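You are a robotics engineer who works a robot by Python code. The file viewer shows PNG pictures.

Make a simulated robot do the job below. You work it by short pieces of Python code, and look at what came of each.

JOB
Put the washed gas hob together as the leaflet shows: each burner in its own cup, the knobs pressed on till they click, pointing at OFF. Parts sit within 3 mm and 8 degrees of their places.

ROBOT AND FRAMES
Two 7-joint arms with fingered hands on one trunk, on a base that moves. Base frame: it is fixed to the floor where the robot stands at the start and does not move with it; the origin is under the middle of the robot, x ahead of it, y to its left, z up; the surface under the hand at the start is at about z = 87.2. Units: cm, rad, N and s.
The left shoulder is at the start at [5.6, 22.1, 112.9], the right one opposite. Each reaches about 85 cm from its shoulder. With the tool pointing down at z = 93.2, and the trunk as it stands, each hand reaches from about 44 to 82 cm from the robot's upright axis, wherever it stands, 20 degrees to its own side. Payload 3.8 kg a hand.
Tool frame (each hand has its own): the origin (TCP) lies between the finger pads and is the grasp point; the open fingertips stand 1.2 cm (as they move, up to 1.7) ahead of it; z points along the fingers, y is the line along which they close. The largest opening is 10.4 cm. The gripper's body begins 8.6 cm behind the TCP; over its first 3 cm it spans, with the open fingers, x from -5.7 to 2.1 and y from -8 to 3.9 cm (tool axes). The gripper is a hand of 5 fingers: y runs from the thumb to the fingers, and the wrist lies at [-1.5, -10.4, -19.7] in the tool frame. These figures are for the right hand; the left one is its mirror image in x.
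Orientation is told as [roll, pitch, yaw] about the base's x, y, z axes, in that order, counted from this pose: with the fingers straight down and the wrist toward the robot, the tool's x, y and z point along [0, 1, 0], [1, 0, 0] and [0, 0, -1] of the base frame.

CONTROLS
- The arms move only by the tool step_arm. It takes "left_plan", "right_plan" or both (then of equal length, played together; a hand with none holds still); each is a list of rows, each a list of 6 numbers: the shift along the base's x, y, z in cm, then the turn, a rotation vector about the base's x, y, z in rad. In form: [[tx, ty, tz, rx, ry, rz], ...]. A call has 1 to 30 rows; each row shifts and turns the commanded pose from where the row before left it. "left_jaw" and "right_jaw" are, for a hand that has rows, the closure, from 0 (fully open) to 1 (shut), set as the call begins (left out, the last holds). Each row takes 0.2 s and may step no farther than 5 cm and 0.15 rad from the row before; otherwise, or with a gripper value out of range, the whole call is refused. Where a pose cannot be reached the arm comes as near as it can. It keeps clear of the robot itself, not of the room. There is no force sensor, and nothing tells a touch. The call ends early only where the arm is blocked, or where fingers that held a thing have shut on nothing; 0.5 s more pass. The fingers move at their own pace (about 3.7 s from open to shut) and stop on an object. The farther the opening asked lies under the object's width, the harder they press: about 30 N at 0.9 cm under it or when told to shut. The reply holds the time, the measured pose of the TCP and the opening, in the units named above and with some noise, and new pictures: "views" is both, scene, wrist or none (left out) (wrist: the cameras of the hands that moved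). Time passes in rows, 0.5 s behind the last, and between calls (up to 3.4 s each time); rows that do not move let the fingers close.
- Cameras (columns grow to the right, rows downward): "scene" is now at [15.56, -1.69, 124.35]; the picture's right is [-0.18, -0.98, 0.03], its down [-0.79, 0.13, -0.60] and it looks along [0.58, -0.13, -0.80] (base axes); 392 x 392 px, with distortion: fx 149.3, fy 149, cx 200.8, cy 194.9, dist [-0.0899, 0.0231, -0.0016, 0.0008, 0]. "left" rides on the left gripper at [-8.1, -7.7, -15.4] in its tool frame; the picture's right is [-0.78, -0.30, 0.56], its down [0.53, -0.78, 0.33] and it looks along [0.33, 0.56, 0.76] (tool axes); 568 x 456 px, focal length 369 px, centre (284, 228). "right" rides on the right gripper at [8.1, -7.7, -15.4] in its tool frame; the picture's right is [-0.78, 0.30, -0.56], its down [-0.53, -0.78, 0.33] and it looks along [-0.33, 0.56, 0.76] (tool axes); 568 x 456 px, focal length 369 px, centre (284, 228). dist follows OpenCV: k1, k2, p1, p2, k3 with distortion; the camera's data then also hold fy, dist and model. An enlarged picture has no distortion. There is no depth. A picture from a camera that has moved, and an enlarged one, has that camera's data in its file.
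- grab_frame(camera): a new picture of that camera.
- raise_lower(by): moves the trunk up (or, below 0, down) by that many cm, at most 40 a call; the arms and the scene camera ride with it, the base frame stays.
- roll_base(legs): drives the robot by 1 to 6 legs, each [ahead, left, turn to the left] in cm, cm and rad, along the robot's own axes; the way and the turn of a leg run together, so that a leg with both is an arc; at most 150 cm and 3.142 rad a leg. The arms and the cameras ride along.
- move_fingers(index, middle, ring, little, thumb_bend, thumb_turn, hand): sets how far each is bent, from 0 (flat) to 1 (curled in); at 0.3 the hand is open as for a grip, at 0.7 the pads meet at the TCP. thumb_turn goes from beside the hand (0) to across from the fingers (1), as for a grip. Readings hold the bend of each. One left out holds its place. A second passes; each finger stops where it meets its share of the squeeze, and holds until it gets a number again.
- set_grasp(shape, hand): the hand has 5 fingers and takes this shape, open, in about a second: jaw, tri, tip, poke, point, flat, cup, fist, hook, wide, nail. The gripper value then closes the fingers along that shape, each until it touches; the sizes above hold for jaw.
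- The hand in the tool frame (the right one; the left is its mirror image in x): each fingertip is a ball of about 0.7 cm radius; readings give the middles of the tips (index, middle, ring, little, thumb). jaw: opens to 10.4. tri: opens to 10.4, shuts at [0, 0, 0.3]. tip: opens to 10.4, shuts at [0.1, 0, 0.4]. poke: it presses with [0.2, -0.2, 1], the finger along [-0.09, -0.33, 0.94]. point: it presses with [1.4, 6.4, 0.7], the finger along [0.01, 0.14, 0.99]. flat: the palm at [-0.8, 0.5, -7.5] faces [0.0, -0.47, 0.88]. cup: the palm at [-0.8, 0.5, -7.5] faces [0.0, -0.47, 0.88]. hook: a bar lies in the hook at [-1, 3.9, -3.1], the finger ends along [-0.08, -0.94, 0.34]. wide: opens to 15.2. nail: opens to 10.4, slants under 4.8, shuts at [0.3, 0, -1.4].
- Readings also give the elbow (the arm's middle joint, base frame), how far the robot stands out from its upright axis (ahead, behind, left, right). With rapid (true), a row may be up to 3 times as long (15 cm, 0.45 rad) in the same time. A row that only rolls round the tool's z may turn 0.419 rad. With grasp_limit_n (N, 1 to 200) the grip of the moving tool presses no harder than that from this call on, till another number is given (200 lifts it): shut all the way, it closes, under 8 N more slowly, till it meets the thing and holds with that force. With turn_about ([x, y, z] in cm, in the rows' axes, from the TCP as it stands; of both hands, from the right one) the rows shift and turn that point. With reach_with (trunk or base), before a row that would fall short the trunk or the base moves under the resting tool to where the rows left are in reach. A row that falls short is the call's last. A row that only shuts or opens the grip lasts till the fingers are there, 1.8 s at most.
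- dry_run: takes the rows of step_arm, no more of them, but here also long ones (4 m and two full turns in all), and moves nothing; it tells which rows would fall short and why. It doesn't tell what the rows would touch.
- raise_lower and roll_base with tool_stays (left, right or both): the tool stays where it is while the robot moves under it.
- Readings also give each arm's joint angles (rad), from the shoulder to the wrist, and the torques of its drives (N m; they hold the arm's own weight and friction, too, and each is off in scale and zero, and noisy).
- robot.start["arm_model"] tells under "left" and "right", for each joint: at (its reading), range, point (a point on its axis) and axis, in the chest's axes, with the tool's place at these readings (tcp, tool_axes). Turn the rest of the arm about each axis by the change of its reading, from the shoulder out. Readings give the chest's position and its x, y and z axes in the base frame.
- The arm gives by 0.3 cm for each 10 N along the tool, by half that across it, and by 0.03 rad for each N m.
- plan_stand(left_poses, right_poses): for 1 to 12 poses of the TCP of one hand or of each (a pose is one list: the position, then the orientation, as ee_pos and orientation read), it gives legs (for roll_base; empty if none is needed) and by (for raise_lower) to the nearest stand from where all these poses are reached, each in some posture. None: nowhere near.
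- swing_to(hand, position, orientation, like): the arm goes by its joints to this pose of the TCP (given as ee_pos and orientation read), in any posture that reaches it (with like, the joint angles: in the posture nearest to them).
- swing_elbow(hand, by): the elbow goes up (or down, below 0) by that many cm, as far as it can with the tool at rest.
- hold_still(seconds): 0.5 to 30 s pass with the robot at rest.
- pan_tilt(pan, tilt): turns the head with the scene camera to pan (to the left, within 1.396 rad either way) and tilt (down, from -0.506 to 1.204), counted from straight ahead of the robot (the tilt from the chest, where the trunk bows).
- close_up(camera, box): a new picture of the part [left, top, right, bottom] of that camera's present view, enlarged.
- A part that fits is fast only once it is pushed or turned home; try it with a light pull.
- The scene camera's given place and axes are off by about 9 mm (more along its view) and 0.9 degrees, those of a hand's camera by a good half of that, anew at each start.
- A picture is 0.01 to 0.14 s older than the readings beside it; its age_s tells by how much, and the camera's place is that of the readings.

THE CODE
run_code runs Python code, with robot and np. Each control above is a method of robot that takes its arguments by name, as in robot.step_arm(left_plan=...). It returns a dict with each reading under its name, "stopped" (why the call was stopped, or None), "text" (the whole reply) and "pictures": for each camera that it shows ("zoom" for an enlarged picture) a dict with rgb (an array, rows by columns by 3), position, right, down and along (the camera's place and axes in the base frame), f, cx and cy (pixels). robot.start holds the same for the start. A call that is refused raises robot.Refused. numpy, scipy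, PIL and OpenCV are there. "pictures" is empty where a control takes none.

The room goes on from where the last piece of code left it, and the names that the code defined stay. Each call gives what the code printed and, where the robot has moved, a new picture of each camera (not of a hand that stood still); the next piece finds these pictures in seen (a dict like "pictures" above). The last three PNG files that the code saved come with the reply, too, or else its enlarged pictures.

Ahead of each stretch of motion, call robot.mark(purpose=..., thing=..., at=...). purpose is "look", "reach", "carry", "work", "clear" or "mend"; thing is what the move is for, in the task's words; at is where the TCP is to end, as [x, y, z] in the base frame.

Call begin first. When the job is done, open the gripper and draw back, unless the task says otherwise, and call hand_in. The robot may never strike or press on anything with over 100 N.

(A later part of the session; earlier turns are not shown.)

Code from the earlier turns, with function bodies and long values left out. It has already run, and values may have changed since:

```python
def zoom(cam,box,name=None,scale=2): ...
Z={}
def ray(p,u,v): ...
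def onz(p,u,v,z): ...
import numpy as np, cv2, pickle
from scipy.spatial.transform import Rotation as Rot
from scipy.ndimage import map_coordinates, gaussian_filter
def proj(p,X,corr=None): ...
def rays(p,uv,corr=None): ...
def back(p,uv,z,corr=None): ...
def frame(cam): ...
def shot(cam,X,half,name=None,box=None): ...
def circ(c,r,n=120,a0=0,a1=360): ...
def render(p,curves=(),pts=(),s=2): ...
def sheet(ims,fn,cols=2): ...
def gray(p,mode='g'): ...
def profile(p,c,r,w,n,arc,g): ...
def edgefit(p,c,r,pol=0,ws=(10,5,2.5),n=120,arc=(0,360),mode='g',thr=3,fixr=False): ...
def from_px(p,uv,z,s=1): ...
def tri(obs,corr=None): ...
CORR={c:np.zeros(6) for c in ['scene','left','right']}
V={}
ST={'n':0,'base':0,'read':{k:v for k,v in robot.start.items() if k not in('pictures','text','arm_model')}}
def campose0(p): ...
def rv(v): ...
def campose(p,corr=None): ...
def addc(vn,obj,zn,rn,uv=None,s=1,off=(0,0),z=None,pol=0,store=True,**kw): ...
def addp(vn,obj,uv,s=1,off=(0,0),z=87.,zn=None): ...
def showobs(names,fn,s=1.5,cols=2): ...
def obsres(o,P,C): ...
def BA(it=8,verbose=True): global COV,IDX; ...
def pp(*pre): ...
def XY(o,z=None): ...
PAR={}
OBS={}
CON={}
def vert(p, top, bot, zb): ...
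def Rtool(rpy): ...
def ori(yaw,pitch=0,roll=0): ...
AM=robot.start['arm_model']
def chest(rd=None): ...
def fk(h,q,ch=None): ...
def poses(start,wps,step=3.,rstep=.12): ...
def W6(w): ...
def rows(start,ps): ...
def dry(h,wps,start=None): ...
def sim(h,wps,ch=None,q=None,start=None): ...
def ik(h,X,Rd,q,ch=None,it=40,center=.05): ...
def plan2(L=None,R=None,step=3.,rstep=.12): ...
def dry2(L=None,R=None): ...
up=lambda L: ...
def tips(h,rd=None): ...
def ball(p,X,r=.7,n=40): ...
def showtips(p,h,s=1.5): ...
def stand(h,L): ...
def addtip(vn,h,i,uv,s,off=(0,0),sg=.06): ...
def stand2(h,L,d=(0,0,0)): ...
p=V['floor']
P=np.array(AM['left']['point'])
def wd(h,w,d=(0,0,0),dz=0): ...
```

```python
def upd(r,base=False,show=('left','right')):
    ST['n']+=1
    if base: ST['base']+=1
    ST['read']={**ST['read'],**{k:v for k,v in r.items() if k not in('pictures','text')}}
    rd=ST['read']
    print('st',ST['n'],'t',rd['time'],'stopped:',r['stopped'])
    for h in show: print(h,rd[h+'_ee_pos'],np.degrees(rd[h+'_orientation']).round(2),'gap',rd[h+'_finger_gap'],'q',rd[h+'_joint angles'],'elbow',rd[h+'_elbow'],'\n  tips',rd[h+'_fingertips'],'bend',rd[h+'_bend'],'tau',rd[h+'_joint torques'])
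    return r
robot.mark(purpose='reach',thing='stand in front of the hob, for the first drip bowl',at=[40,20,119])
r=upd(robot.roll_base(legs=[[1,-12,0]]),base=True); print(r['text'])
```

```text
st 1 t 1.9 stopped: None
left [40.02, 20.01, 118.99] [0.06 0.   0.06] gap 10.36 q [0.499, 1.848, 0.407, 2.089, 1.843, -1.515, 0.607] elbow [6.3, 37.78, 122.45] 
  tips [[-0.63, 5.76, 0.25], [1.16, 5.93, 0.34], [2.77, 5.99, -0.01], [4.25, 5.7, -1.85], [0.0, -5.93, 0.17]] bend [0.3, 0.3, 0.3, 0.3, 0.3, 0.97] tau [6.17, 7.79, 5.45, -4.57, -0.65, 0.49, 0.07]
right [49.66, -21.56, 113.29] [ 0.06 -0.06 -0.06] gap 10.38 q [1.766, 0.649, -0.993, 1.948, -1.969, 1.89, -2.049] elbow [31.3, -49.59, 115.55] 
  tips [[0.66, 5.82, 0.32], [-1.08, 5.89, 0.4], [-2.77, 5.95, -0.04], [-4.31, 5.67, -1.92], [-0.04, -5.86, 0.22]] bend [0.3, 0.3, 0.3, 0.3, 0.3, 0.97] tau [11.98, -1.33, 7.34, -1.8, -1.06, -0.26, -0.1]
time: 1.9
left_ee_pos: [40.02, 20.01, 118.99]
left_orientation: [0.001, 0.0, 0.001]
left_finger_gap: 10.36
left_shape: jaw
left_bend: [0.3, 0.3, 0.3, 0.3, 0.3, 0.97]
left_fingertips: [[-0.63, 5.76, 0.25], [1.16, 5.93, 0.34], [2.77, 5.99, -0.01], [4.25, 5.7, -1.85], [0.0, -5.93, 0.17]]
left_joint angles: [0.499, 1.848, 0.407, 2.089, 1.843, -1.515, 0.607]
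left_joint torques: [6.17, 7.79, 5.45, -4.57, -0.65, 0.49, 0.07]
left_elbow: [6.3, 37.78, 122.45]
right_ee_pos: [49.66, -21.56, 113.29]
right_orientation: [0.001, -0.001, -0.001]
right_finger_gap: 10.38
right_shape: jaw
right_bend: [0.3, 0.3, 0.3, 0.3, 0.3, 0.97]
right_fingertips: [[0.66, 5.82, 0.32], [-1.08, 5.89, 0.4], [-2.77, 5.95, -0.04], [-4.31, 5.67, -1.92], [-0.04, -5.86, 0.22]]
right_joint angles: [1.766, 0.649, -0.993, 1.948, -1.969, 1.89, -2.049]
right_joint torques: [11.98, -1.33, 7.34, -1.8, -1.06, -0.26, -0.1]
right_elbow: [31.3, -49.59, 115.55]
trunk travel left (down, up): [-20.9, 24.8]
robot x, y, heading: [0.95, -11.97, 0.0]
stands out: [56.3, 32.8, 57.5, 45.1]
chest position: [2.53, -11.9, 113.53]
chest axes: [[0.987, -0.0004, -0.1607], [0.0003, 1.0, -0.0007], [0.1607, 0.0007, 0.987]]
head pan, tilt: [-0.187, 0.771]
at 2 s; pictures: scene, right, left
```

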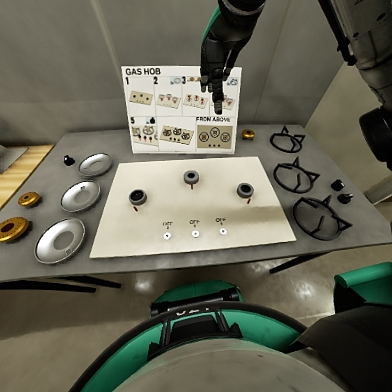

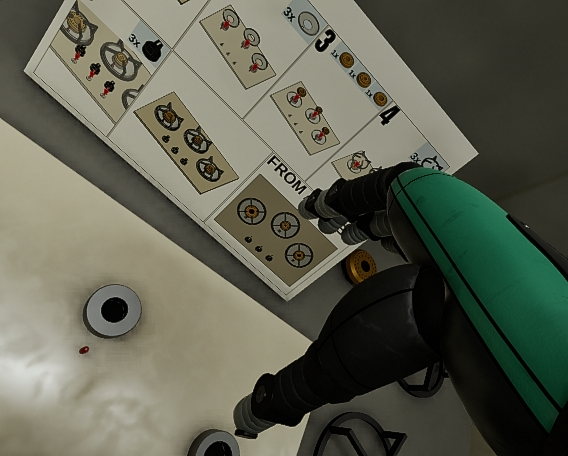

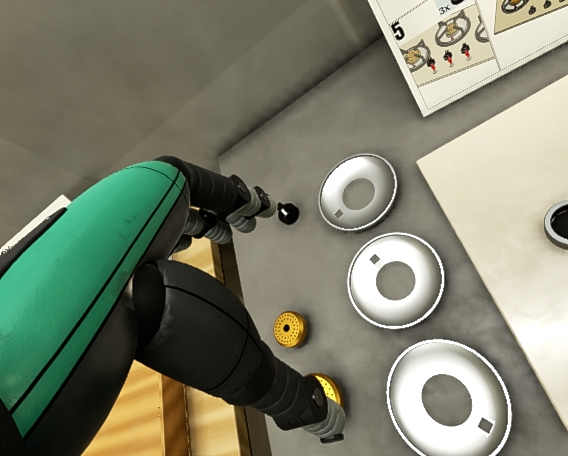

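```python
lib5=r'''
def coarse(p,circs,rng=.6,mode='log'):
    """circs: [(c,r,pol)], best common xy shift"""
    g=gray(p,mode); H,W=g.shape; best=np.zeros(2); px=np.linalg.norm(campose(p)[0]-circs[0][0])/p['f']
    for stp,n in ((rng/8,8),(rng/32,5)):
        sg=max(1,stp/px*.7); gs=gaussian_filter(g,sg)
        D=best+np.stack(np.meshgrid(np.arange(-n,n+1),np.arange(-n,n+1)),-1).reshape(-1,2)*stp; D3=np.c_[D,np.zeros(len(D))][:,None]; sc=0
        for c,r,pol in circs:
            v=[]
            for dr in (sg*px,-sg*px):
                S=proj(p,circ(c,r+dr,60)[None]+D3); v.append(map_coordinates(gs,[S[...,1]-.5,S[...,0]-.5],order=1,mode='constant',cval=np.nan))
            sc=sc+np.nansum(np.tanh((v[0]-v[1])*pol/25),1)
        best=D[sc.argmax()]
    return best
def spec(o):
    if o[0]=='b': return [('bowl.zh','bowl.rh',1),('bowl.zr','bowl.ri',1)],7.2
    if o[0]=='B': return [('Bowl.zr','bowl.ri',1)],7.2
    if o[0]=='c': return [('cup.z',o+'.r',1)],5
    if o[0]=='u': return [('burn.z',o+'.r',1)],4
    if o[0]=='U': return [('Burn.z','u'+o[1]+'.r',1)],4
    if o[:2]=='sp': return [('col.z','col.r',-1)],3.5
def auto(cam,o,rng=.6,store=True,vn=None):
    sp,half=spec(o)
    if vn is None:
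        vn=f"{cam[0]}{ST['n']}{o}"
        if vn not in V: shot(cam,XY(o,PAR[sp[0][0]]),half,vn)
    p=V[vn]
    d=coarse(p,[(XY(o,PAR[z]),PAR[r],pol) for z,r,pol in sp],rng); msg=f'{vn}:'
    for z,r,pol in sp:
        try: c,rr,E,sd=edgefit(p,XY(o,PAR[z])+[*d,0],PAR[r],pol,ws=(3,2))
        except Exception as e: msg+=' FAIL'; continue
        good=len(E)>35 and abs(rr-PAR[r])<.06
        msg+=f' d={c[:2]-XY(o)} dr={rr-PAR[r]:.3f} n={len(E)}'+('' if good else ' BAD')
        if good and store: OBS[(vn,o,r)]=('c',vn,[o+'.x',o+'.y',z,r],E)
    print(msg); return vn
def blob(vn,o,zn,rad=.7,dark=True,store=True):
    p=V[vn]; X=XY(o,PAR[zn]); g=p['rgb'].astype(float).mean(2); m=np.zeros(g.shape,np.uint8)
    cv2.fillPoly(m,[proj(p,circ(X,rad,24)).astype(np.int32)],1); v=g[m>0]; th=(np.percentile(v,3)+np.percentile(v,70))/2
    n,lab,st,cen=cv2.connectedComponentsWithStats(((g<th) if dark else (g>th)).astype(np.uint8)); cen=cen+.5
    k=1+np.argmin(np.linalg.norm(cen[1:]-proj(p,X),axis=1)+1e3*(st[1:,4]<20)); print(vn,o,(back(p,cen[k],X[2])-X)[:2],st[k,4])
    if store: OBS[(vn,o,'p')]=('p',vn,[o+'.x',o+'.y',zn],cen[k])
'''
open('lib5.py','w').write(lib5); exec(lib5)
for o in ['b1','b2','b3','cL','cM','cR','uM','uS','sp1','sp2','sp3']: auto('scene',o)
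for i in '123': blob('s1sp'+i,'t'+i,'hob.z')
for o in ['b1','b2','b3','uS','cL']: auto('left',o)
for o in ['cM','cR','uM']: auto('right',o)
shot('left',XY('lf1',87.2),4,'l1lf'); shot('right',XY('lf1',87.2),4,'r1lf'); shot('right',XY('lf3',112.5),4,'r1lf3')
showobs(['l1b1','l1lf','r1lf','r1lf3'],'a.png')
showobs(['r1uM','r1cR','r1cM','s1sp2'],'b.png')
```

```text
s1b1: d=[-0.044  0.021] dr=0.001 n=120 d=[-0.045  0.02 ] dr=-0.004 n=120
s1b2: d=[-0.071  0.012] dr=0.005 n=120 d=[-0.071  0.013] dr=0.005 n=120
s1b3: d=[-0.084  0.012] dr=0.007 n=82 d=[-0.083  0.012] dr=0.007 n=114
s1cL: d=[-0.048  0.032] dr=0.000 n=120
s1cM: d=[-0.049  0.022] dr=0.003 n=120
s1cR: d=[-0.038  0.032] dr=-0.002 n=120
s1uM: d=[-0.033  0.037] dr=0.004 n=120
s1uS: d=[-0.064  0.014] dr=0.002 n=120
s1sp1: d=[-0.04   0.032] dr=0.002 n=120
s1sp2: d=[-0.056  0.029] dr=0.002 n=120
s1sp3: d=[-0.035  0.036] dr=0.001 n=120
s1sp1 t1 [-0.049  0.048] 663
s1sp2 t2 [-0.052  0.033] 632
s1sp3 t3 [-0.047  0.043] 605
l1b1: d=[ 0.225 -0.003] dr=0.000 n=120 d=[ 0.226 -0.008] dr=0.007 n=99
l1b2: d=[ 0.245 -0.042] dr=0.003 n=120 d=[ 0.246 -0.042] dr=0.012 n=120
l1b3: d=[ 0.271 -0.072] dr=0.009 n=120 d=[ 0.279 -0.071] dr=0.019 n=120
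l1uS: d=[0.279 0.003] dr=-0.000 n=120
l1cL: d=[ 0.207 -0.068] dr=0.001 n=49
r1cM: d=[-0.128 -0.152] dr=0.002 n=120
r1cR: d=[-0.173 -0.18 ] dr=0.006 n=52
r1uM: d=[-0.173 -0.234] dr=0.003 n=120
at 2 s; pictures: a.png, b.png
```

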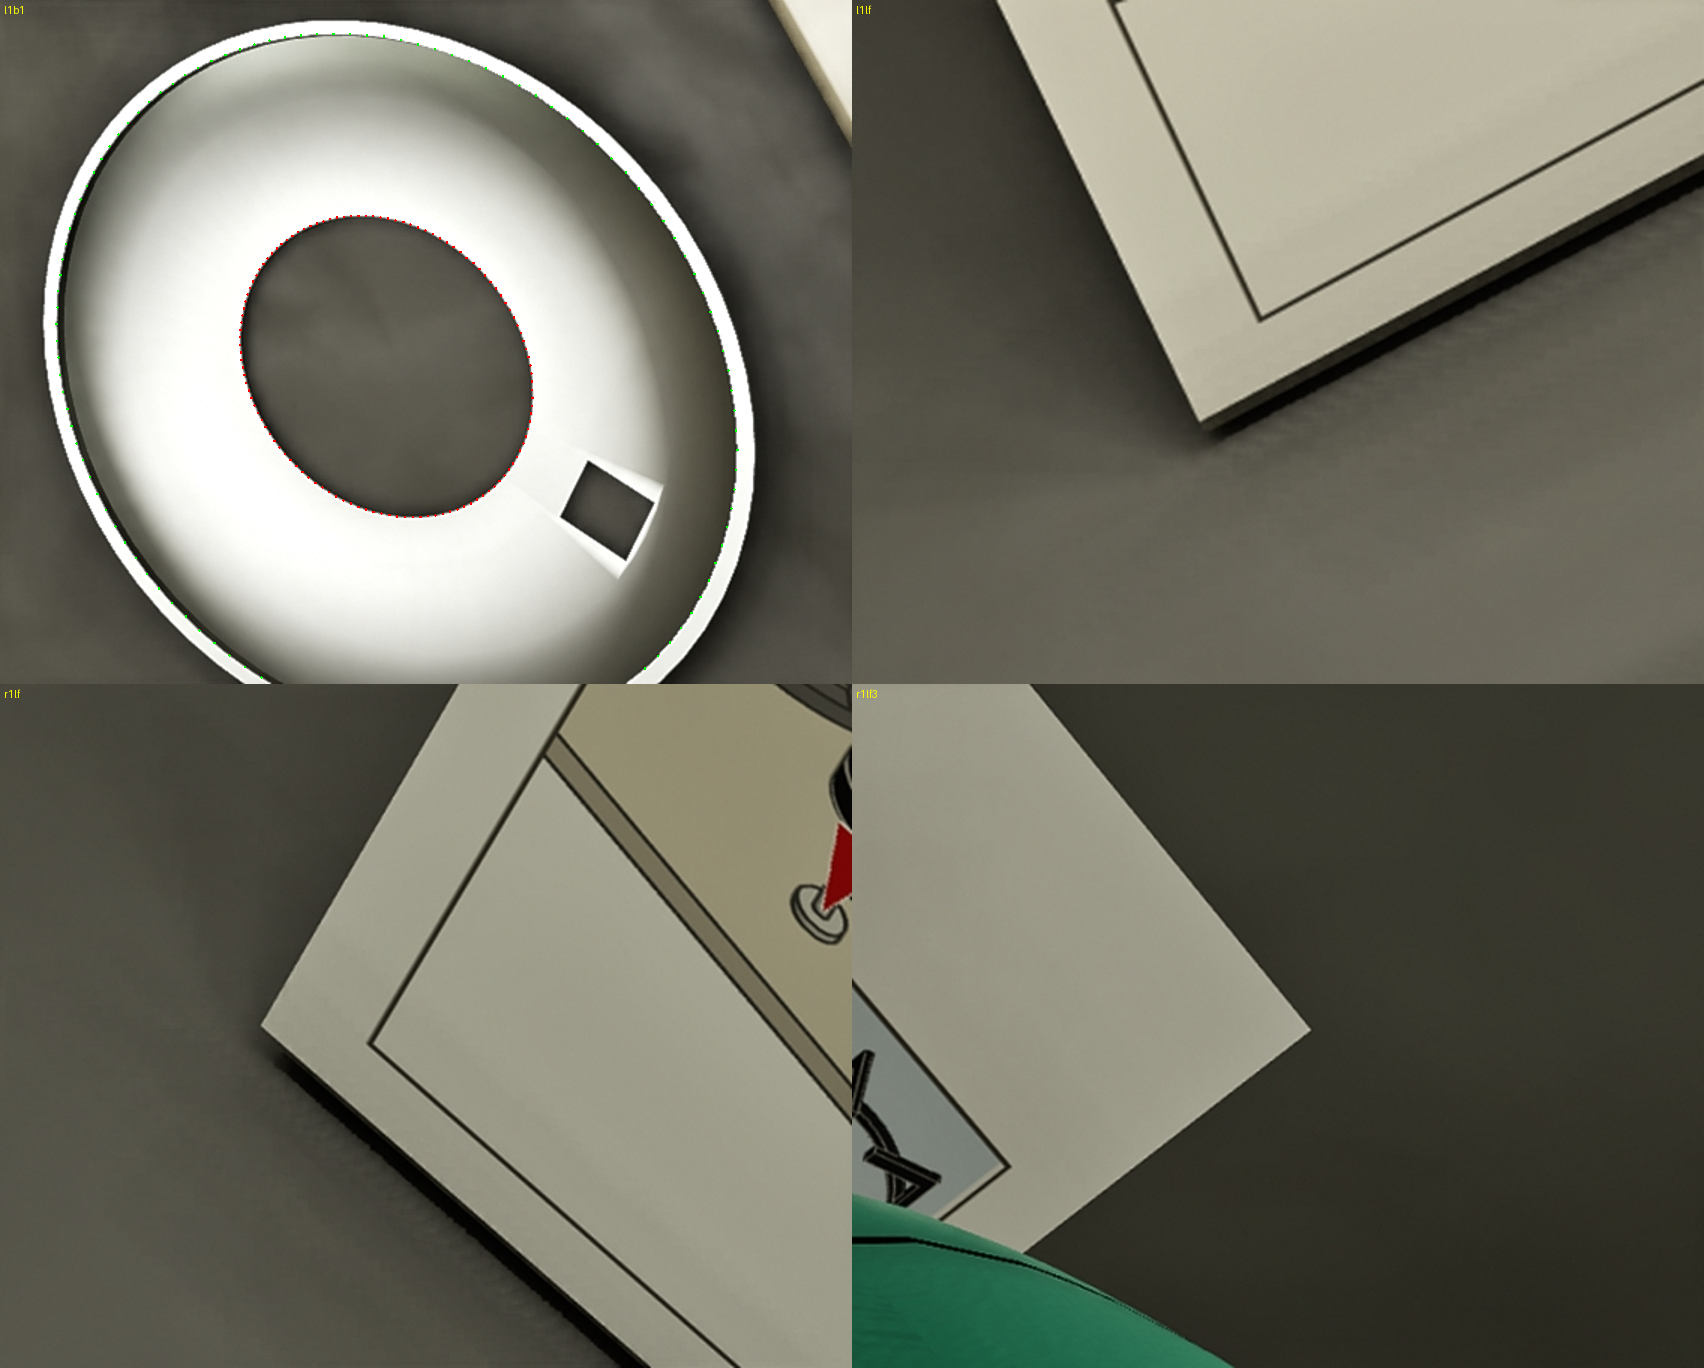

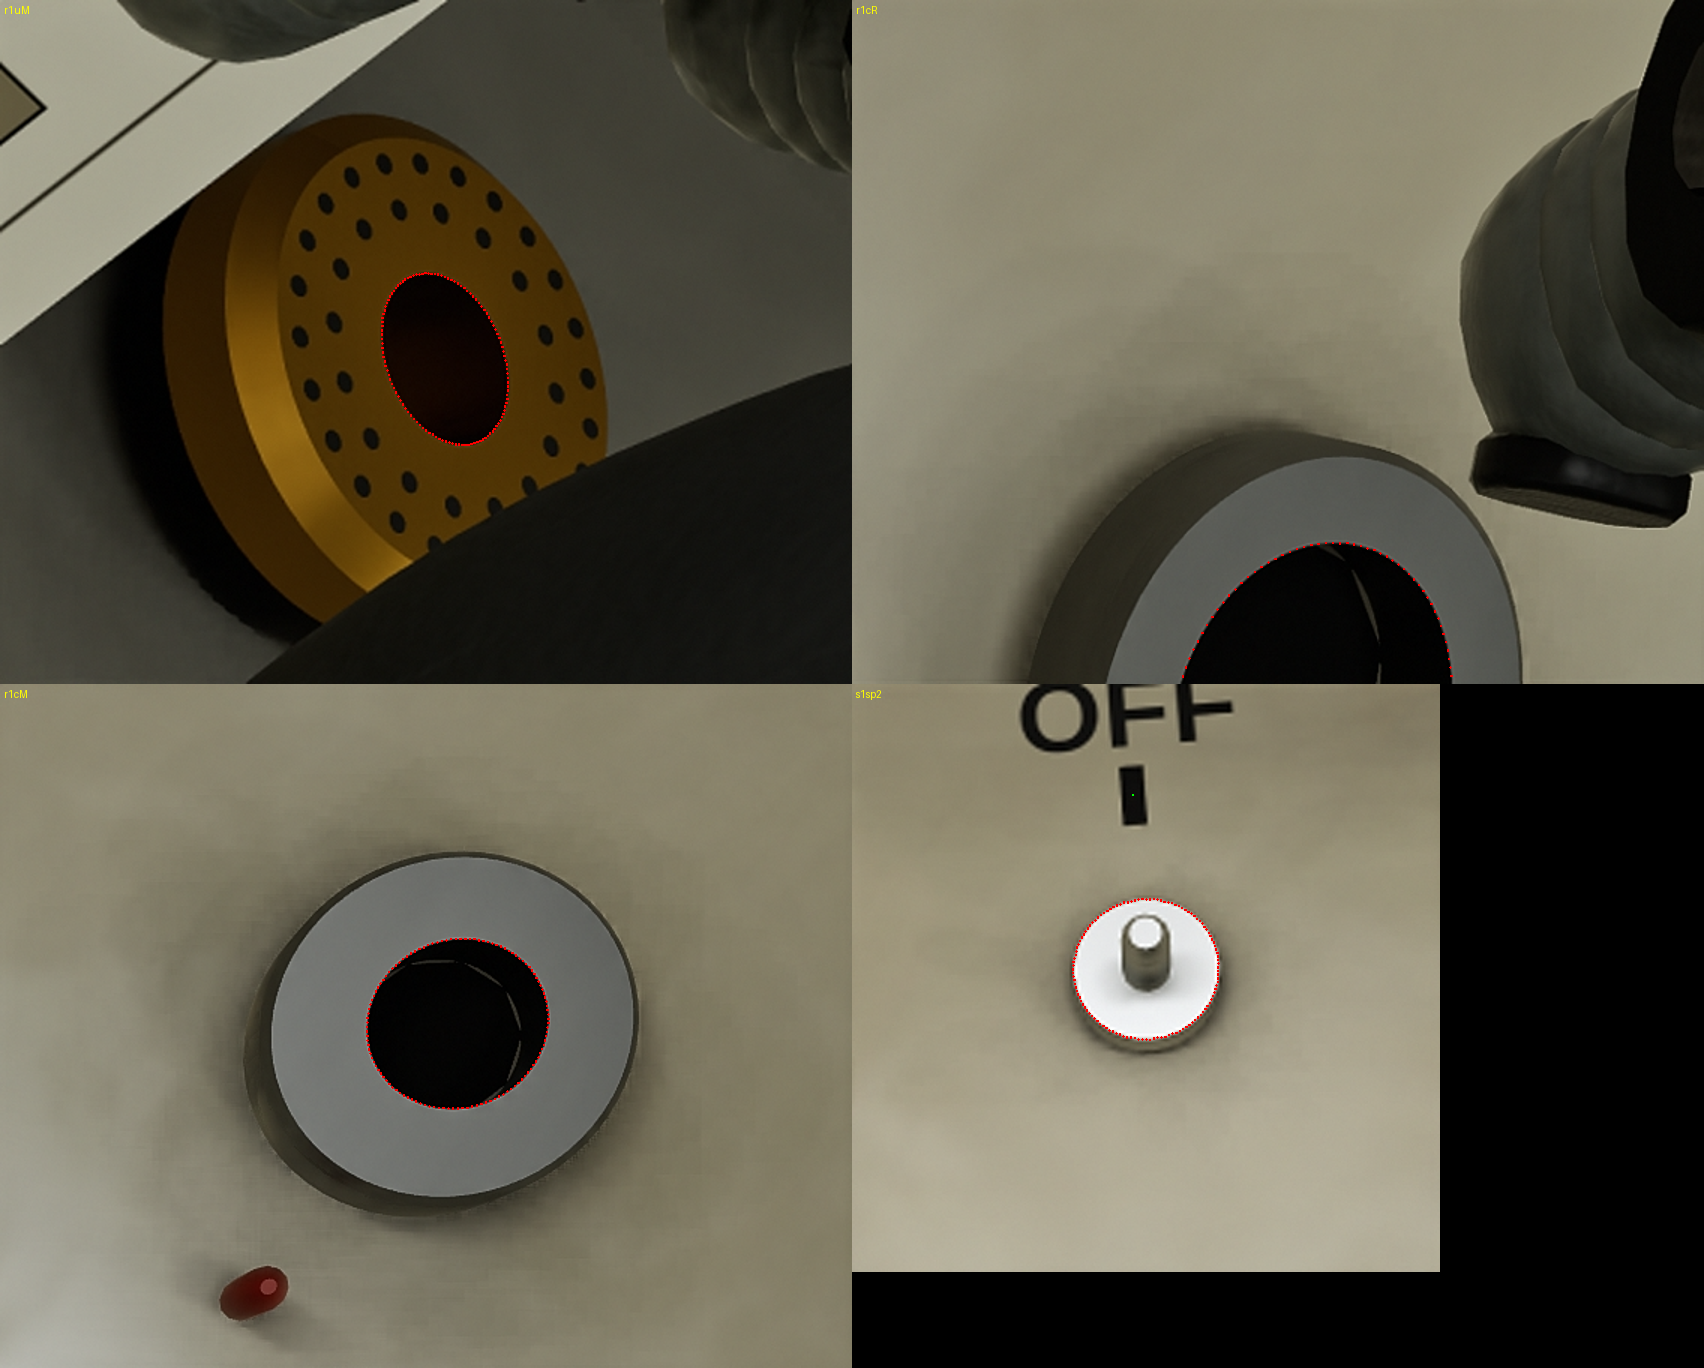

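```python
for vn in ['l0b1','l1b1','r0cM','r1cM','s0cM','s1cM']:
    p=V[vn]; o,R=campose0(p); h=p['cam']; rd=p['read']
    if h!='scene':
        Rt=Rtool(rd[h+'_orientation']); print(vn,o,Rt.T@(o-rd[h+'_ee_pos']),Rot.from_matrix(Rt.T@R).as_rotvec()*57.3, 'fk',fk(h,rd[h+'_joint angles'],chest(rd))[0]-rd[h+'_ee_pos'])
    else: t,Rc=chest(rd); print(vn,o,Rc.T@(o-t),Rot.from_matrix(Rc.T@R).as_rotvec()*57.3)
for a,b in [('l0b1','l1b1'),('r0cM','r1cM'),('s0cM','s1cM')]:
    (o0,R0),(o1,R1)=campose0(V[a]),campose0(V[b]); print(o1-o0,Rot.from_matrix(R1@R0.T).as_rotvec()*57.3)
addp('l1lf','lf1',(1261,320),1.5,(852,0)); addp('l1lf','lf2',(1201,422),1.5,(852,0))
addp('r1lf','lf1',(370,1044),1.5,(0,684)); addp('r1lf','lf2',(261,1026),1.5,(0,684)); addp('r1lf3','lf3',(1311,1030),1.5,(852,684))
addp('r1cM','pM',(268.5,1287),1.5,(0,684),zn='pin.z'); addp('s1sp2','sp2',(1146,934),1.5,(852,684),zn='spin.z')
blob('l1b1','h1','hole.z',1.2);blob('l1b2','h2','hole.z',1.2)
STSIG=[.06]*3+[.0015]*3; BSIG=[.1,.1,.002]; REFBASE=1
BA(); pp('b','c','h','p','s','u')
for k in CORR:
    if isinstance(k,tuple): print(k,CORR[k][:3],CORR[k][3:]*57.3)
```

```text
l0b1 [ 31.24  23.78 134.35] [ -8.207  -7.758 -15.378] [ -38.516  -38.45  -143.631] fk [-0.085 -0.015  0.059]
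l1b1 [ 32.39  11.76 134.41] [ -8.227  -7.638 -15.428] [ -38.455  -38.574 -143.508] fk [-0.161  0.055  0.03 ]
r0cM [ 41.05  -1.49 128.57] [  8.018  -7.793 -15.36 ] [-38.603  38.439 143.553] fk [-0.152 -0.1    0.007]
r1cM [ 41.93 -13.49 128.65] [  8.078  -7.723 -15.36 ] [-38.866  38.255 143.564] fk [-0.099  0.069 -0.098]
s0cM [ 15.56  -1.69 124.35] [12.012 -1.701 12.953] [-91.793 110.807 -46.747]
s1cM [ 16.5  -13.65 124.35] [12.05  -1.753 12.923] [-91.797 110.808 -46.748]
[  1.15 -12.02   0.06] [-0.018 -0.073 -0.131]
[  0.88 -12.     0.08] [-0.196  0.073 -0.104]
[  0.94 -11.96   0.  ] [-0.039 -0.015 -0.016]
l1b1 h1 [0.21  0.015] 2233
l1b2 h2 [ 0.265 -0.036] 1208
chi2 70.8 n 130 worst [('scene', 10.1), ('right', 10.0), (('right', 0), 2.4), (('l0b1', 'uL', 'uL.r'), 1.9), (('r0cL', 'cL', 'cL.r'), 1.8), (('s1b3', 'b3', 'bowl.ri'), 1.6)]
scene [-0.653 -0.243 -1.557] [-0.559 -0.725  0.13 ] +- [0.086 0.069 0.071]
left [-0.096 -0.004 -0.152] [-0.129 -0.194 -0.148] +- [0.07  0.068 0.075]
right [-0.461 -0.374 -0.519] [-0.236  0.03  -0.441] +- [0.067 0.063 0.066]
('base', 0) [-0.011 -0.002 -0.001] [] +- [0.052 0.049 0.001]
b1.x=34.950(0.05); b1.y=21.984(0.05); b2.x=49.909(0.05); b2.y=20.674(0.04); b3.x=64.869(0.06); b3.y=19.359(0.05); bowl.rh=2.710(0.00); bowl.ri=6.143(0.01); bowl.zh=86.212(0.05); bowl.zr=87.409(0.05); burn.z=88.600(0.06); cL.r=2.042(0.00); cL.x=45.163(0.04); cL.y=0.997(0.04); cM.r=1.244(0.00); cM.x=50.648(0.06); cM.y=-16.563(0.05); cR.r=1.645(0.01); cR.x=42.188(0.07); cR.y=-32.896(0.07); col.r=0.904(0.00); col.z=87.603(0.05); cup.z=89.018(0.05); h1.x=31.424(0.05); h1.y=19.510(0.05); h2.x=54.063(0.06); h2.y=21.779(0.05); h3.x=63.753(0.08); h3.y=23.517(0.05); hob.z=87.206(0.04); hole.z=86.208(0.07); pL.x=40.888(0.05); pL.y=1.379(0.04); pM.x=46.364(0.06); pM.y=-16.182(0.05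); pR.x=37.907(0.08); pR.y=-32.518(0.07); pin.z=89.597(0.05); sp1.x=31.371(0.05); sp1.y=-7.335(0.05); sp2.x=30.723(0.06); sp2.y=-14.809(0.06); sp3.x=30.054(0.06); sp3.y=-22.291(0.06); spin.z=88.740(0.06); uL.r=1.393(0.01); uL.x=40.072(0.07); uL.y=36.967(0.06); uM.r=0.997(0.01); uM.x=74.118(0.13); uM.y=-46.651(0.11); uS.r=0.595(0.00); uS.x=50.651(0.07); uS.y=37.442(0.06)
('left', 0) [-0.014 -0.054  0.006] [ 0.048 -0.027  0.002]
('right', 0) [ 0.017  0.017 -0.055] [-0.073  0.027 -0.064]
('scene', 0) [-0.016  0.01  -0.018] [-0.013 -0.019 -0.031]
('left', 1) [ 0.01   0.054 -0.012] [-0.059  0.01  -0.016]
('right', 1) [-0.036 -0.032  0.034] [ 0.052 -0.025  0.025]
('scene', 1) [ 0.007 -0.013  0.006] [-0.003 -0.001  0.034]
('base', 0) [-0.011 -0.002 -0.001] []
at 2 s; pictures: none, as the robot has not moved
```

```python
CMD={'left':W6([40.0,20.0,119,0]),'right':W6([49.8,-21.5,113.2,0])}
q0=np.array(ST['read']['right_joint angles'])
tgt=[54,-58,108,0]
q1,e,er,el=ik('right',np.array(tgt[:3],float),Rtool(ori(0)),[1.1,.5,-.5,1.5,.6,-1.5,0],it=60)
print(q1,e,er,el)
for s in np.linspace(0,1,11):
    p,R,pts,ax=fk('right',q0+(q1-q0)*s); print(round(s,1),p.round(1),(p+R@[0,7,1]).round(1),(p+R@[0,-7,1]).round(1),pts[3].round(1))
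print(back(V['s0leafT'],np.array([1340-784,783])/2,93), back(Z['hob'],np.array([846,241])/3,86.5))
```

```text
[ 1.261  1.333 -0.579  1.607  1.353 -1.468  0.166] 3.256115871121665e-14 6.614863849355553e-07 [ 15.104 -62.018 111.306]
0.0 [ 49.6 -21.5 113.2] [ 56.6 -21.5 112.2] [ 42.6 -21.5 112.2] [ 31.1 -49.7 115.4]
0.1 [ 47.6 -15.  114.4] [ 54.2 -14.  112.2] [ 40.5 -15.1 114.9] [ 30.1 -51.4 114.3]
0.2 [ 45.7 -10.9 120.8] [ 51.7  -8.8 117.5] [ 39.1 -11.4 123.1] [ 28.8 -53.  113.3]
0.3 [ 46.6 -11.5 130.3] [ 51.5  -8.  126.6] [ 41.  -13.2 134.4] [ 27.4 -54.6 112.4]
0.4 [ 50.9 -17.7 139.3] [ 54.7 -12.6 136.1] [ 47.1 -21.3 144. ] [ 25.9 -56.  111.7]
0.5 [ 57.6 -28.3 143.9] [ 60.7 -22.1 142.2] [ 55.2 -33.9 147.4] [ 24.2 -57.3 111.1]
0.6 [ 64.1 -40.5 142. ] [ 67.2 -34.2 142.5] [ 62.2 -47.3 142.9] [ 22.5 -58.5 110.8]
0.7 [ 67.7 -51.1 134.3] [ 71.9 -45.9 136.7] [ 65.1 -57.4 132.4] [ 20.7 -59.6 110.6]
0.8 [ 67.  -57.7 123.8] [ 72.6 -54.5 126.6] [ 62.7 -62.  120.2] [ 18.8 -60.5 110.6]
0.9 [ 62.  -59.6 114. ] [ 68.8 -58.4 115.6] [ 56.  -61.5 110.8] [ 17.  -61.3 110.9]
1.0 [ 54. -58. 108.] [ 61. -58. 107.] [ 47. -58. 107.] [ 15.1 -62.  111.3]
[ 74.639 -41.665  93.   ] [ 62.33  -36.156  86.5  ]
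at 2 s; pictures: none, as the robot has not moved
```

```python
robot.mark(purpose='clear',thing='hob: right hand out of the way, toward the medium burner',at=tgt[:3])
try:
    r=upd(robot.swing_to(hand='right',position=[54,-58,108],orientation=[0,0,0],like=[float(v) for v in q1]),show=['right']); CMD['right']=W6(tgt)
except robot.Refused as e: print('refused',e)
```

```text
st 2 t 6.4 stopped: None
right [53.94, -58.04, 107.84] [ 0.17 -0.11  0.06] gap 10.39 q [1.234, 1.332, -0.548, 1.616, 1.349, -1.473, 0.171] elbow [15.06, -62.13, 110.96] 
  tips [[0.66, 5.82, 0.32], [-1.08, 5.89, 0.4], [-2.79, 5.96, 0.03], [-4.31, 5.67, -1.92], [-0.04, -5.86, 0.22]] bend [0.3, 0.3, 0.3, 0.3, 0.3, 0.97] tau [9.06, 3.78, 8.02, 0.97, -0.39, 0.78, -0.06]
at 6 s; pictures: scene, right
```

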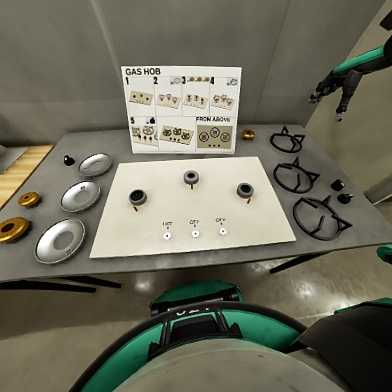

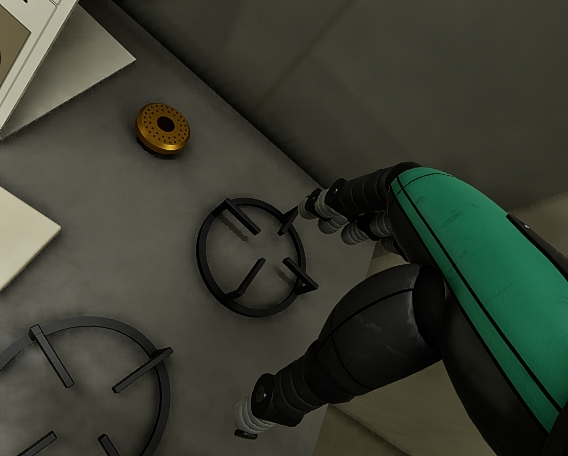

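```python
auto('right','uM')
shot('right',[67.1,-63.3,88],9,'r2g3')['gamma']=.55; shot('right',[46.3,-54.2,88],9,'r2g2')['gamma']=.55; V['r2uM']['gamma']=.5
sheet([render(V[k],s=1.5) for k in ['r2g3','r2g2','r2uM']],'a.png')
def ang(a,b): d=XY(b)-XY(a); return np.degrees(np.arctan2(d[1],d[0]))
HOB=ang('t3','t1')-90; print(HOB,[ang('p'+k,'c'+k) for k in 'LMR'])
ROT={i:(HOB+180-ang('b'+i,'h'+i)+180)%360-180 for i in '123'}; print(ROT)
def seq(b,c,y,dy,zh=94): return [[*XY(b),zh,y],[*XY(b),86.3,y],[*XY(b),zh,y],[*XY(c),zh,y+dy],[*XY(c),87.5,y+dy],[*XY(c),zh,y+dy]]
for y in (-30,-40,-50,-60): print(y,dry2(seq('b1','cR',y,ROT['1'])))
A=seq('b1','cR',-45,ROT['1'])
for y in (-30,-45,-60): print(y,dry2(A+seq('b3','cM',y,ROT['3'])))
C=seq('b3','cM',-50,ROT['3'])
for y in (-80,-95,-110,-125): print(y,dry2(A+C+seq('b2','cL',y,ROT['2'])))
```

```text
r2uM: d=[-0.11   0.082] dr=0.001 n=120
-5.012986934978187 [np.float64(-5.103897944589646), np.float64(-5.086471288678019), np.float64(-5.037996567750771)]
{'1': np.float64(-40.06386741511892), '2': np.float64(160.09816861737653), '3': np.float64(69.95304327270631)}
-30 left hand would fall short: row 4 (row 4: joint 4 at its end (1 is at the shoulder); short by 48.5 cm and 0.611 rad; another posture of the arm reaches the last pose; with reach_with the robot looks for a place from which the rows are in reach)
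-40 every row is in reach
-50 every row is in reach
-60 every row is in reach
-30 every row is in reach
-45 every row is in reach
-60 every row is in reach
-80 every row is in reach
-95 every row is in reach
-110 every row is in reach
-125 every row is in reach
at 6 s; pictures: scene, a.png
```

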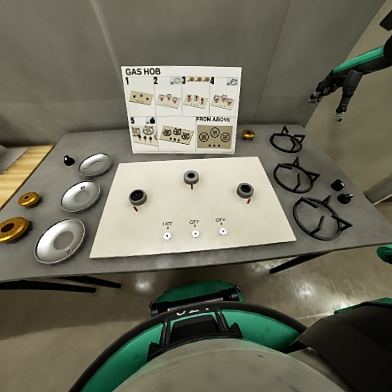

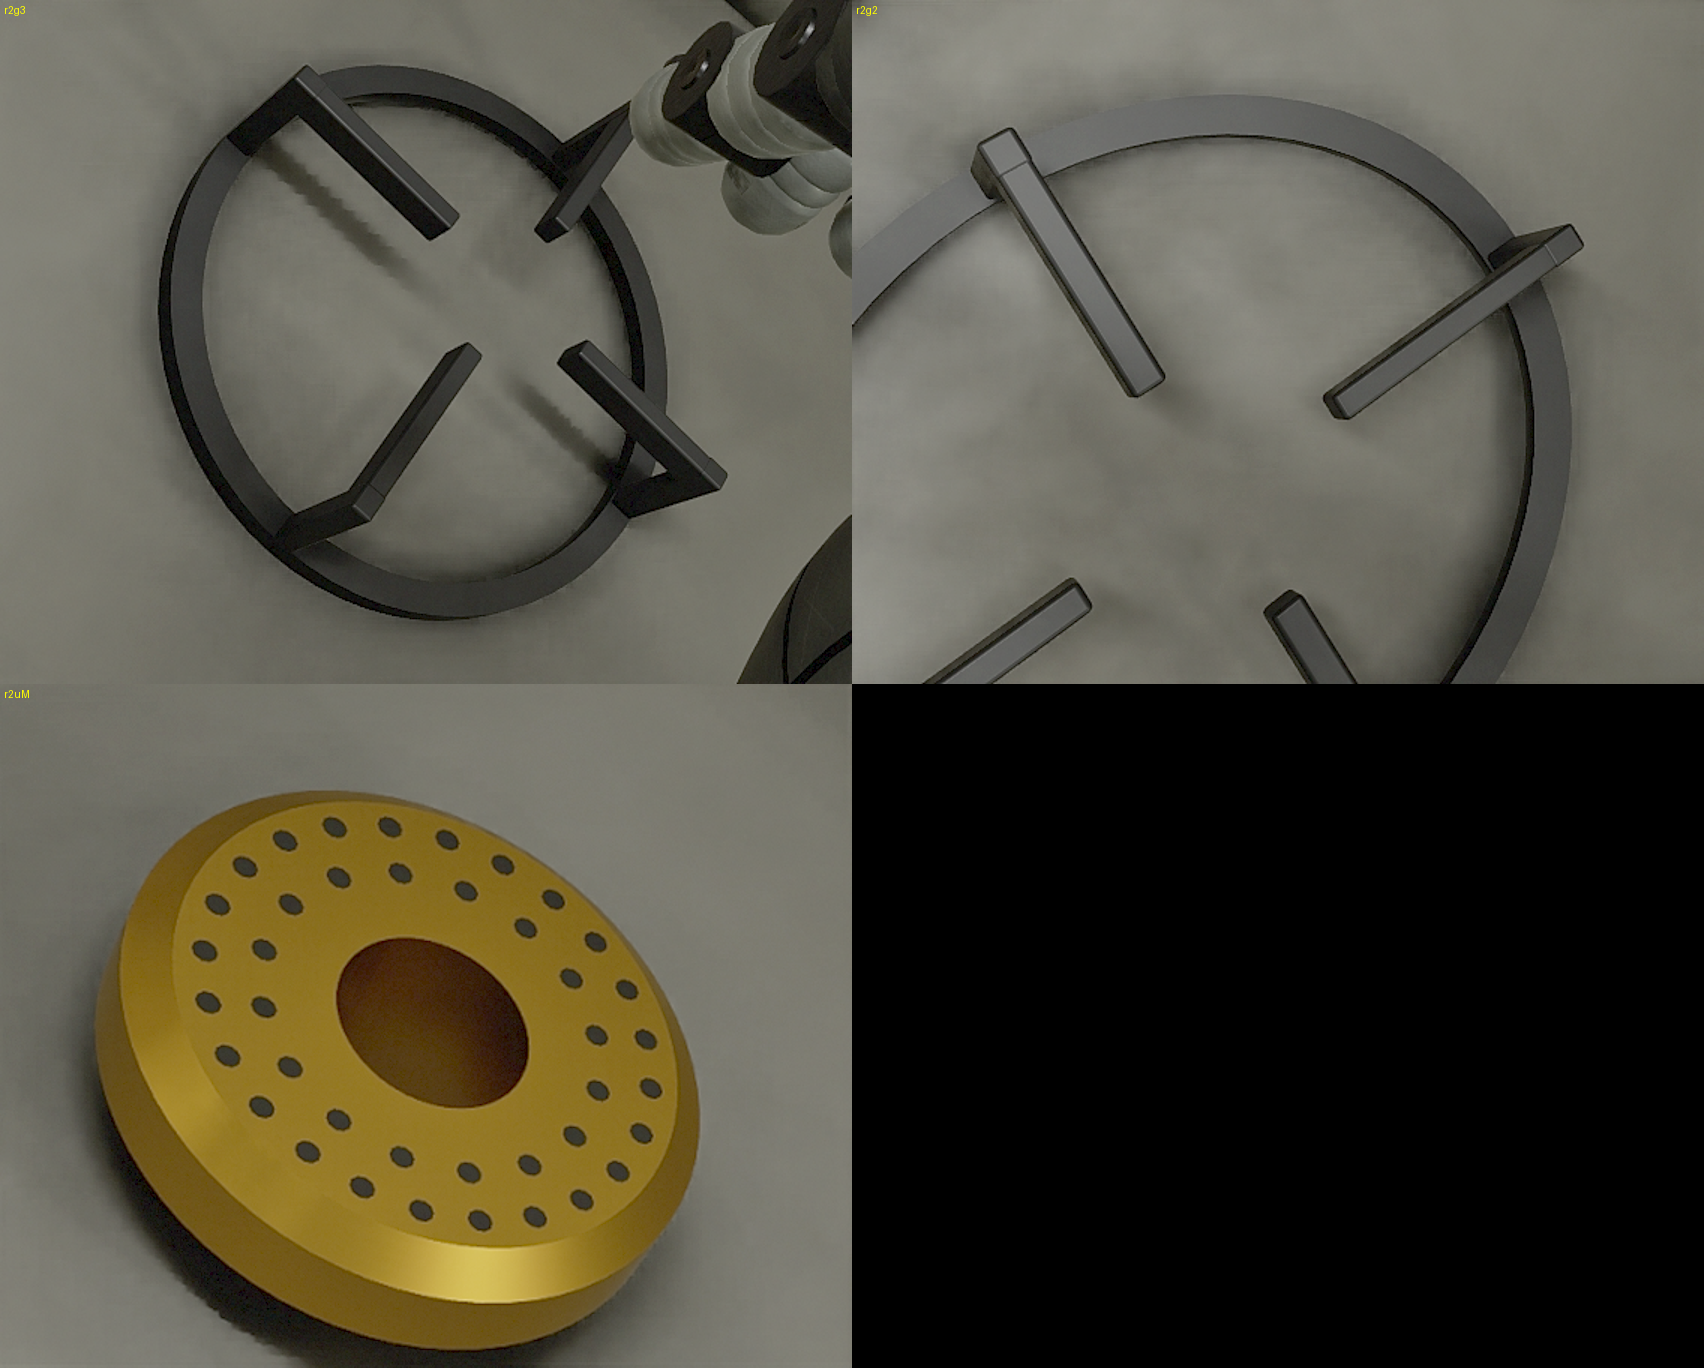

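```python
lib6=r'''
from scipy.ndimage import gaussian_filter1d
def path(start,wps,v=3.6,w=.13,blend=1.0,ease=True):
    """rounded, eased path through waypoints; returns poses per row"""
    Wp=np.array([W6(start)]+[W6(x) for x in wps]); D=np.diff(Wp,axis=0)
    L=np.maximum(np.maximum(np.linalg.norm(D[:,:3],axis=1)/np.asarray(v,float),np.radians(np.linalg.norm(D[:,3:],axis=1))/w),1e-3)
    s=np.r_[0,np.cumsum(L)]; T=s[-1]; b=min(blend,T/2)
    n=max(1,int(np.ceil(T+2*b-1e-6))); tt=np.linspace(-b,T+b,n+1)[1:]; k=np.linspace(-b,b,41)
    return [np.array([np.interp(t+k,s,Wp[:,j]).mean() for j in range(6)]) for t in tt]
def go(h,wps,jaw=None,v=3.6,w=.13,blend=1.0,other=None,ojaw=None,quiet=False,**kw):
    P={h:path(CMD[h],wps,v,w,blend)}; o='left' if h=='right' else 'right'
    if other: P[o]=path(CMD[o],other)
    n=max(map(len,P.values())); P={k:p+[p[-1]]*(n-len(p)) for k,p in P.items()}
    for i in range(0,n,30):
        a={k+'_plan':rows(CMD[k],p[i:i+30]) for k,p in P.items()}
        if jaw is not None and i==0: a[h+'_jaw']=float(jaw)
        if ojaw is not None and i==0: a[o+'_jaw']=float(ojaw)
        r=robot.step_arm(**a,**kw)
        for k,p in P.items(): CMD[k]=p[i:i+30][-1].copy()
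        upd(r,show=[] if quiet else list(P)); ST['read']['cmd']={k:c.copy() for k,c in CMD.items()}; LOG.append(ST['read'])
        for k in P: print(' ',k,'cmd',CMD[k],'err',np.array(r[k+'_ee_pos'])-CMD[k][:3],'rows',n)
        extra=[l for l in r['text'].split('\n') if not l.startswith(('left_','right_','time','trunk travel','robot x','stands out','chest','head pan'))]
        if extra: print('NOTE',extra)
        if r['stopped'] or max(np.linalg.norm(np.array(r[k+'_ee_pos'])-CMD[k][:3]) for k in P)>1.5: raise RuntimeError('stopped: '+str(r['stopped']))
    return r
def grip(h,jaw,n=1,**kw):
    r=upd(robot.step_arm(**{h+'_plan':[[0]*6]*n,h+'_jaw':float(jaw)},**kw),show=[h]); ST['read']['cmd']={k:c.copy() for k,c in CMD.items()}; LOG.append(ST['read'])
    print('  err',np.array(r[h+'_ee_pos'])-CMD[h][:3]); return r
def check(h,wps,**k):
    p=path(CMD[h],wps,**k); st=int(np.ceil(len(p)/29)); p=p[st-1::st]+[p[-1]]
    t=robot.dry_run(**{h+'_plan':rows(CMD[h],p)})['text'].split('\n')[0]; print(t); return t.startswith('every')
def at(X,yaw,off=(0,0,0),pitch=0,roll=0):
    """TCP pose so that tool point off lies at X"""
    return np.r_[np.array(X,float)-Rtool(ori(yaw,pitch,roll))@np.array(off,float),yaw,pitch,roll]
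def dz(w,d): w=W6(w).copy(); w[2]+=d; return w
def mark(p,t,w): robot.mark(purpose=p,thing=t,at=[float(round(v,2)) for v in w[:3]])
'''
open('lib6.py','w').write(lib6); exec(lib6); LOG=[]
TZ=86.0; HZ=87.2
w=at(XY('b1',91),-57,(.45,0,0))
mark('reach','nearest drip bowl',dz(w,-4.7))
if check('left',[w]):
    upd(robot.set_grasp(shape='wide',hand='left'),show=['left'])
    go('left',[w],jaw=0.04)
```

```text
every row is in reach
st 3 t 7.3 stopped: None
left [39.97, 19.98, 119.05] [0.06 0.   0.06] gap 14.92 q [0.499, 1.848, 0.407, 2.089, 1.843, -1.515, 0.607] elbow [5.69, 37.9, 122.29] 
  tips [[-0.61, 8.15, -1.32], [1.08, 8.15, -1.22], [2.76, 7.92, -1.34], [4.48, 7.52, -3.33], [-0.03, -8.25, -1.38]] bend [0.14, 0.17, 0.16, 0.03, 0.0, 1.0] tau [6.5, 8.54, 5.43, -4.21, -0.65, 0.56, 0.08]
st 4 t 9.8 stopped: None
left [34.39, 21.75, 90.84] [ -0.06  -0.11 -57.01] gap 14.58 q [-0.159, 0.731, 0.698, 2.271, 1.515, -1.737, -0.712] elbow [1.99, 30.93, 93.07] 
  tips [[-0.59, 7.89, -1.14], [1.11, 8.04, -1.1], [2.78, 8.04, -1.41], [4.55, 7.61, -3.54], [0.04, -8.1, -1.19]] bend [0.17, 0.18, 0.15, 0.02, 0.0, 1.0] tau [5.56, 8.33, 4.18, 2.01, 0.43, 0.41, 0.12]
  left cmd [ 34.573  21.739  91.    -57.      0.      0.   ] err [-0.183  0.011 -0.16 ] rows 10
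NOTE ["left joints allow a turn about the tool's z of: [1.745, -0.524]"]
at 10 s; pictures: scene, left
```

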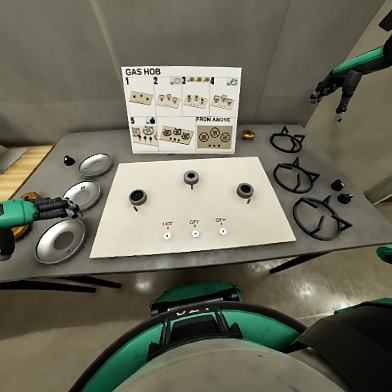

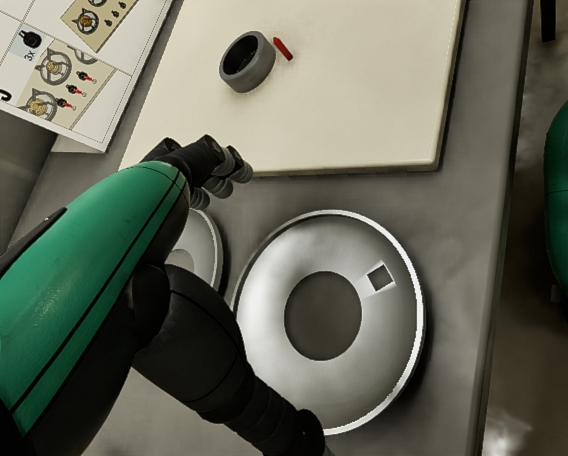

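```python
for o in ['b1','cL']: auto('left',o)
blob('l4b1','h1','hole.z',1.0)
BA(); pp('b','c')
print(CORR[('left',4)])
r=robot.dry_run(left_plan=[[0,0,-4,0,0,0]]); print({k:v for k,v in r.items() if k!='pictures'})
for c in (0,.01,.05):
    q=np.array([0.499, 1.848, 0.407, 2.089, 1.843, -1.515, 0.607])
    for b in poses([40,20,119,0],[CMD['left']],1,.03): q,e,er,el=ik('left',b[:3],Rtool(ori(*b[3:])),q,it=10,center=c)
    print(c,q,el)
    for b in poses(CMD['left'],[[42,-33,92,-97],[42,-33,87.5,-97]],1,.03): q,e,er,el=ik('left',b[:3],Rtool(ori(*b[3:])),q,it=10,center=c)
    print('   ',q,el,e)
T=tips('left'); sheet([showtips(shot('scene',T[1],4,'s4f'),'left',2),showtips(V['l4b1'],'left',1.5)],'a.png')
```

```text
l4b1: d=[0.177 0.045] dr=-0.002 n=120 d=[0.181 0.048] dr=-0.001 n=87
l4cL: d=[0.203 0.062] dr=-0.001 n=120
l4b1 h1 [0.176 0.055] 1295
chi2 78.1 n 137 worst [('scene', 10.0), ('right', 9.1), (('right', 0), 2.6), (('left', 4), 2.3), (('left', 1), 2.1), (('l0b1', 'uL', 'uL.r'), 1.9)]
scene [-0.649 -0.249 -1.537] [-0.556 -0.725  0.154] +- [0.08  0.067 0.068]
left [-0.037 -0.03  -0.179] [-0.107 -0.195 -0.116] +- [0.058 0.059 0.061]
right [-0.437 -0.372 -0.5  ] [-0.237  0.037 -0.405] +- [0.063 0.06  0.063]
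('base', 0) [-0.005  0.023 -0.001] [] +- [0.051 0.047 0.001]
b1.x=34.975(0.05); b1.y=21.982(0.04); b2.x=49.929(0.05); b2.y=20.670(0.04); b3.x=64.888(0.06); b3.y=19.352(0.04); bowl.rh=2.709(0.00); bowl.ri=6.141(0.01); bowl.zh=86.221(0.04); bowl.zr=87.418(0.04); burn.z=88.613(0.05); cL.r=2.041(0.00); cL.x=45.178(0.04); cL.y=0.999(0.03); cM.r=1.244(0.00); cM.x=50.652(0.05); cM.y=-16.556(0.04); cR.r=1.644(0.01); cR.x=42.188(0.07); cR.y=-32.877(0.06); col.r=0.903(0.00); col.z=87.605(0.05); cup.z=89.023(0.04)
[ 0.054 -0.017 -0.058  0.     0.001  0.   ]
{'stopped': None, 'text': 'every row is in reach\nleft fingertips at the last pose, as now bent (base frame): [[38.3, 14.7, 88.2], [39.8, 15.6, 88.1], [41.3, 16.4, 88.4], [42.5, 17.8, 90.5], [30.1, 28.5, 88.2]]', 'every row is in reach': '', 'left fingertips at the last pose, as now bent (base frame)': [[38.3, 14.7, 88.2], [39.8, 15.6, 88.1], [41.3, 16.4, 88.4], [42.5, 17.8, 90.5], [30.1, 28.5, 88.2]]}
0 [-0.046  0.641  0.666  2.263  1.442 -1.849 -0.72 ] [ 4.113 29.029 90.671]
    [ 0.986 -0.16  -0.899  1.424  0.962 -1.482 -0.556] [28.583  3.153 95.048] 0.009325849289083896
0.01 [-0.241  0.818  0.716  2.262  1.569 -1.642 -0.706] [ 1.224 32.745 95.047]
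    [ 1.22  -0.021 -1.166  1.424  1.252 -1.264 -0.446] [32.389  6.762 99.736] 2.1316282072803006e-14
0.05 [-0.436  0.949  0.804  2.262  1.668 -1.479 -0.714] [-0.466 35.077 99.189]
    [-1.132  2.546  1.18   2.066  1.902 -0.444 -0.417] [ 31.441  24.215 118.959] 14.0025149663243
at 10 s; pictures: scene, a.png
```

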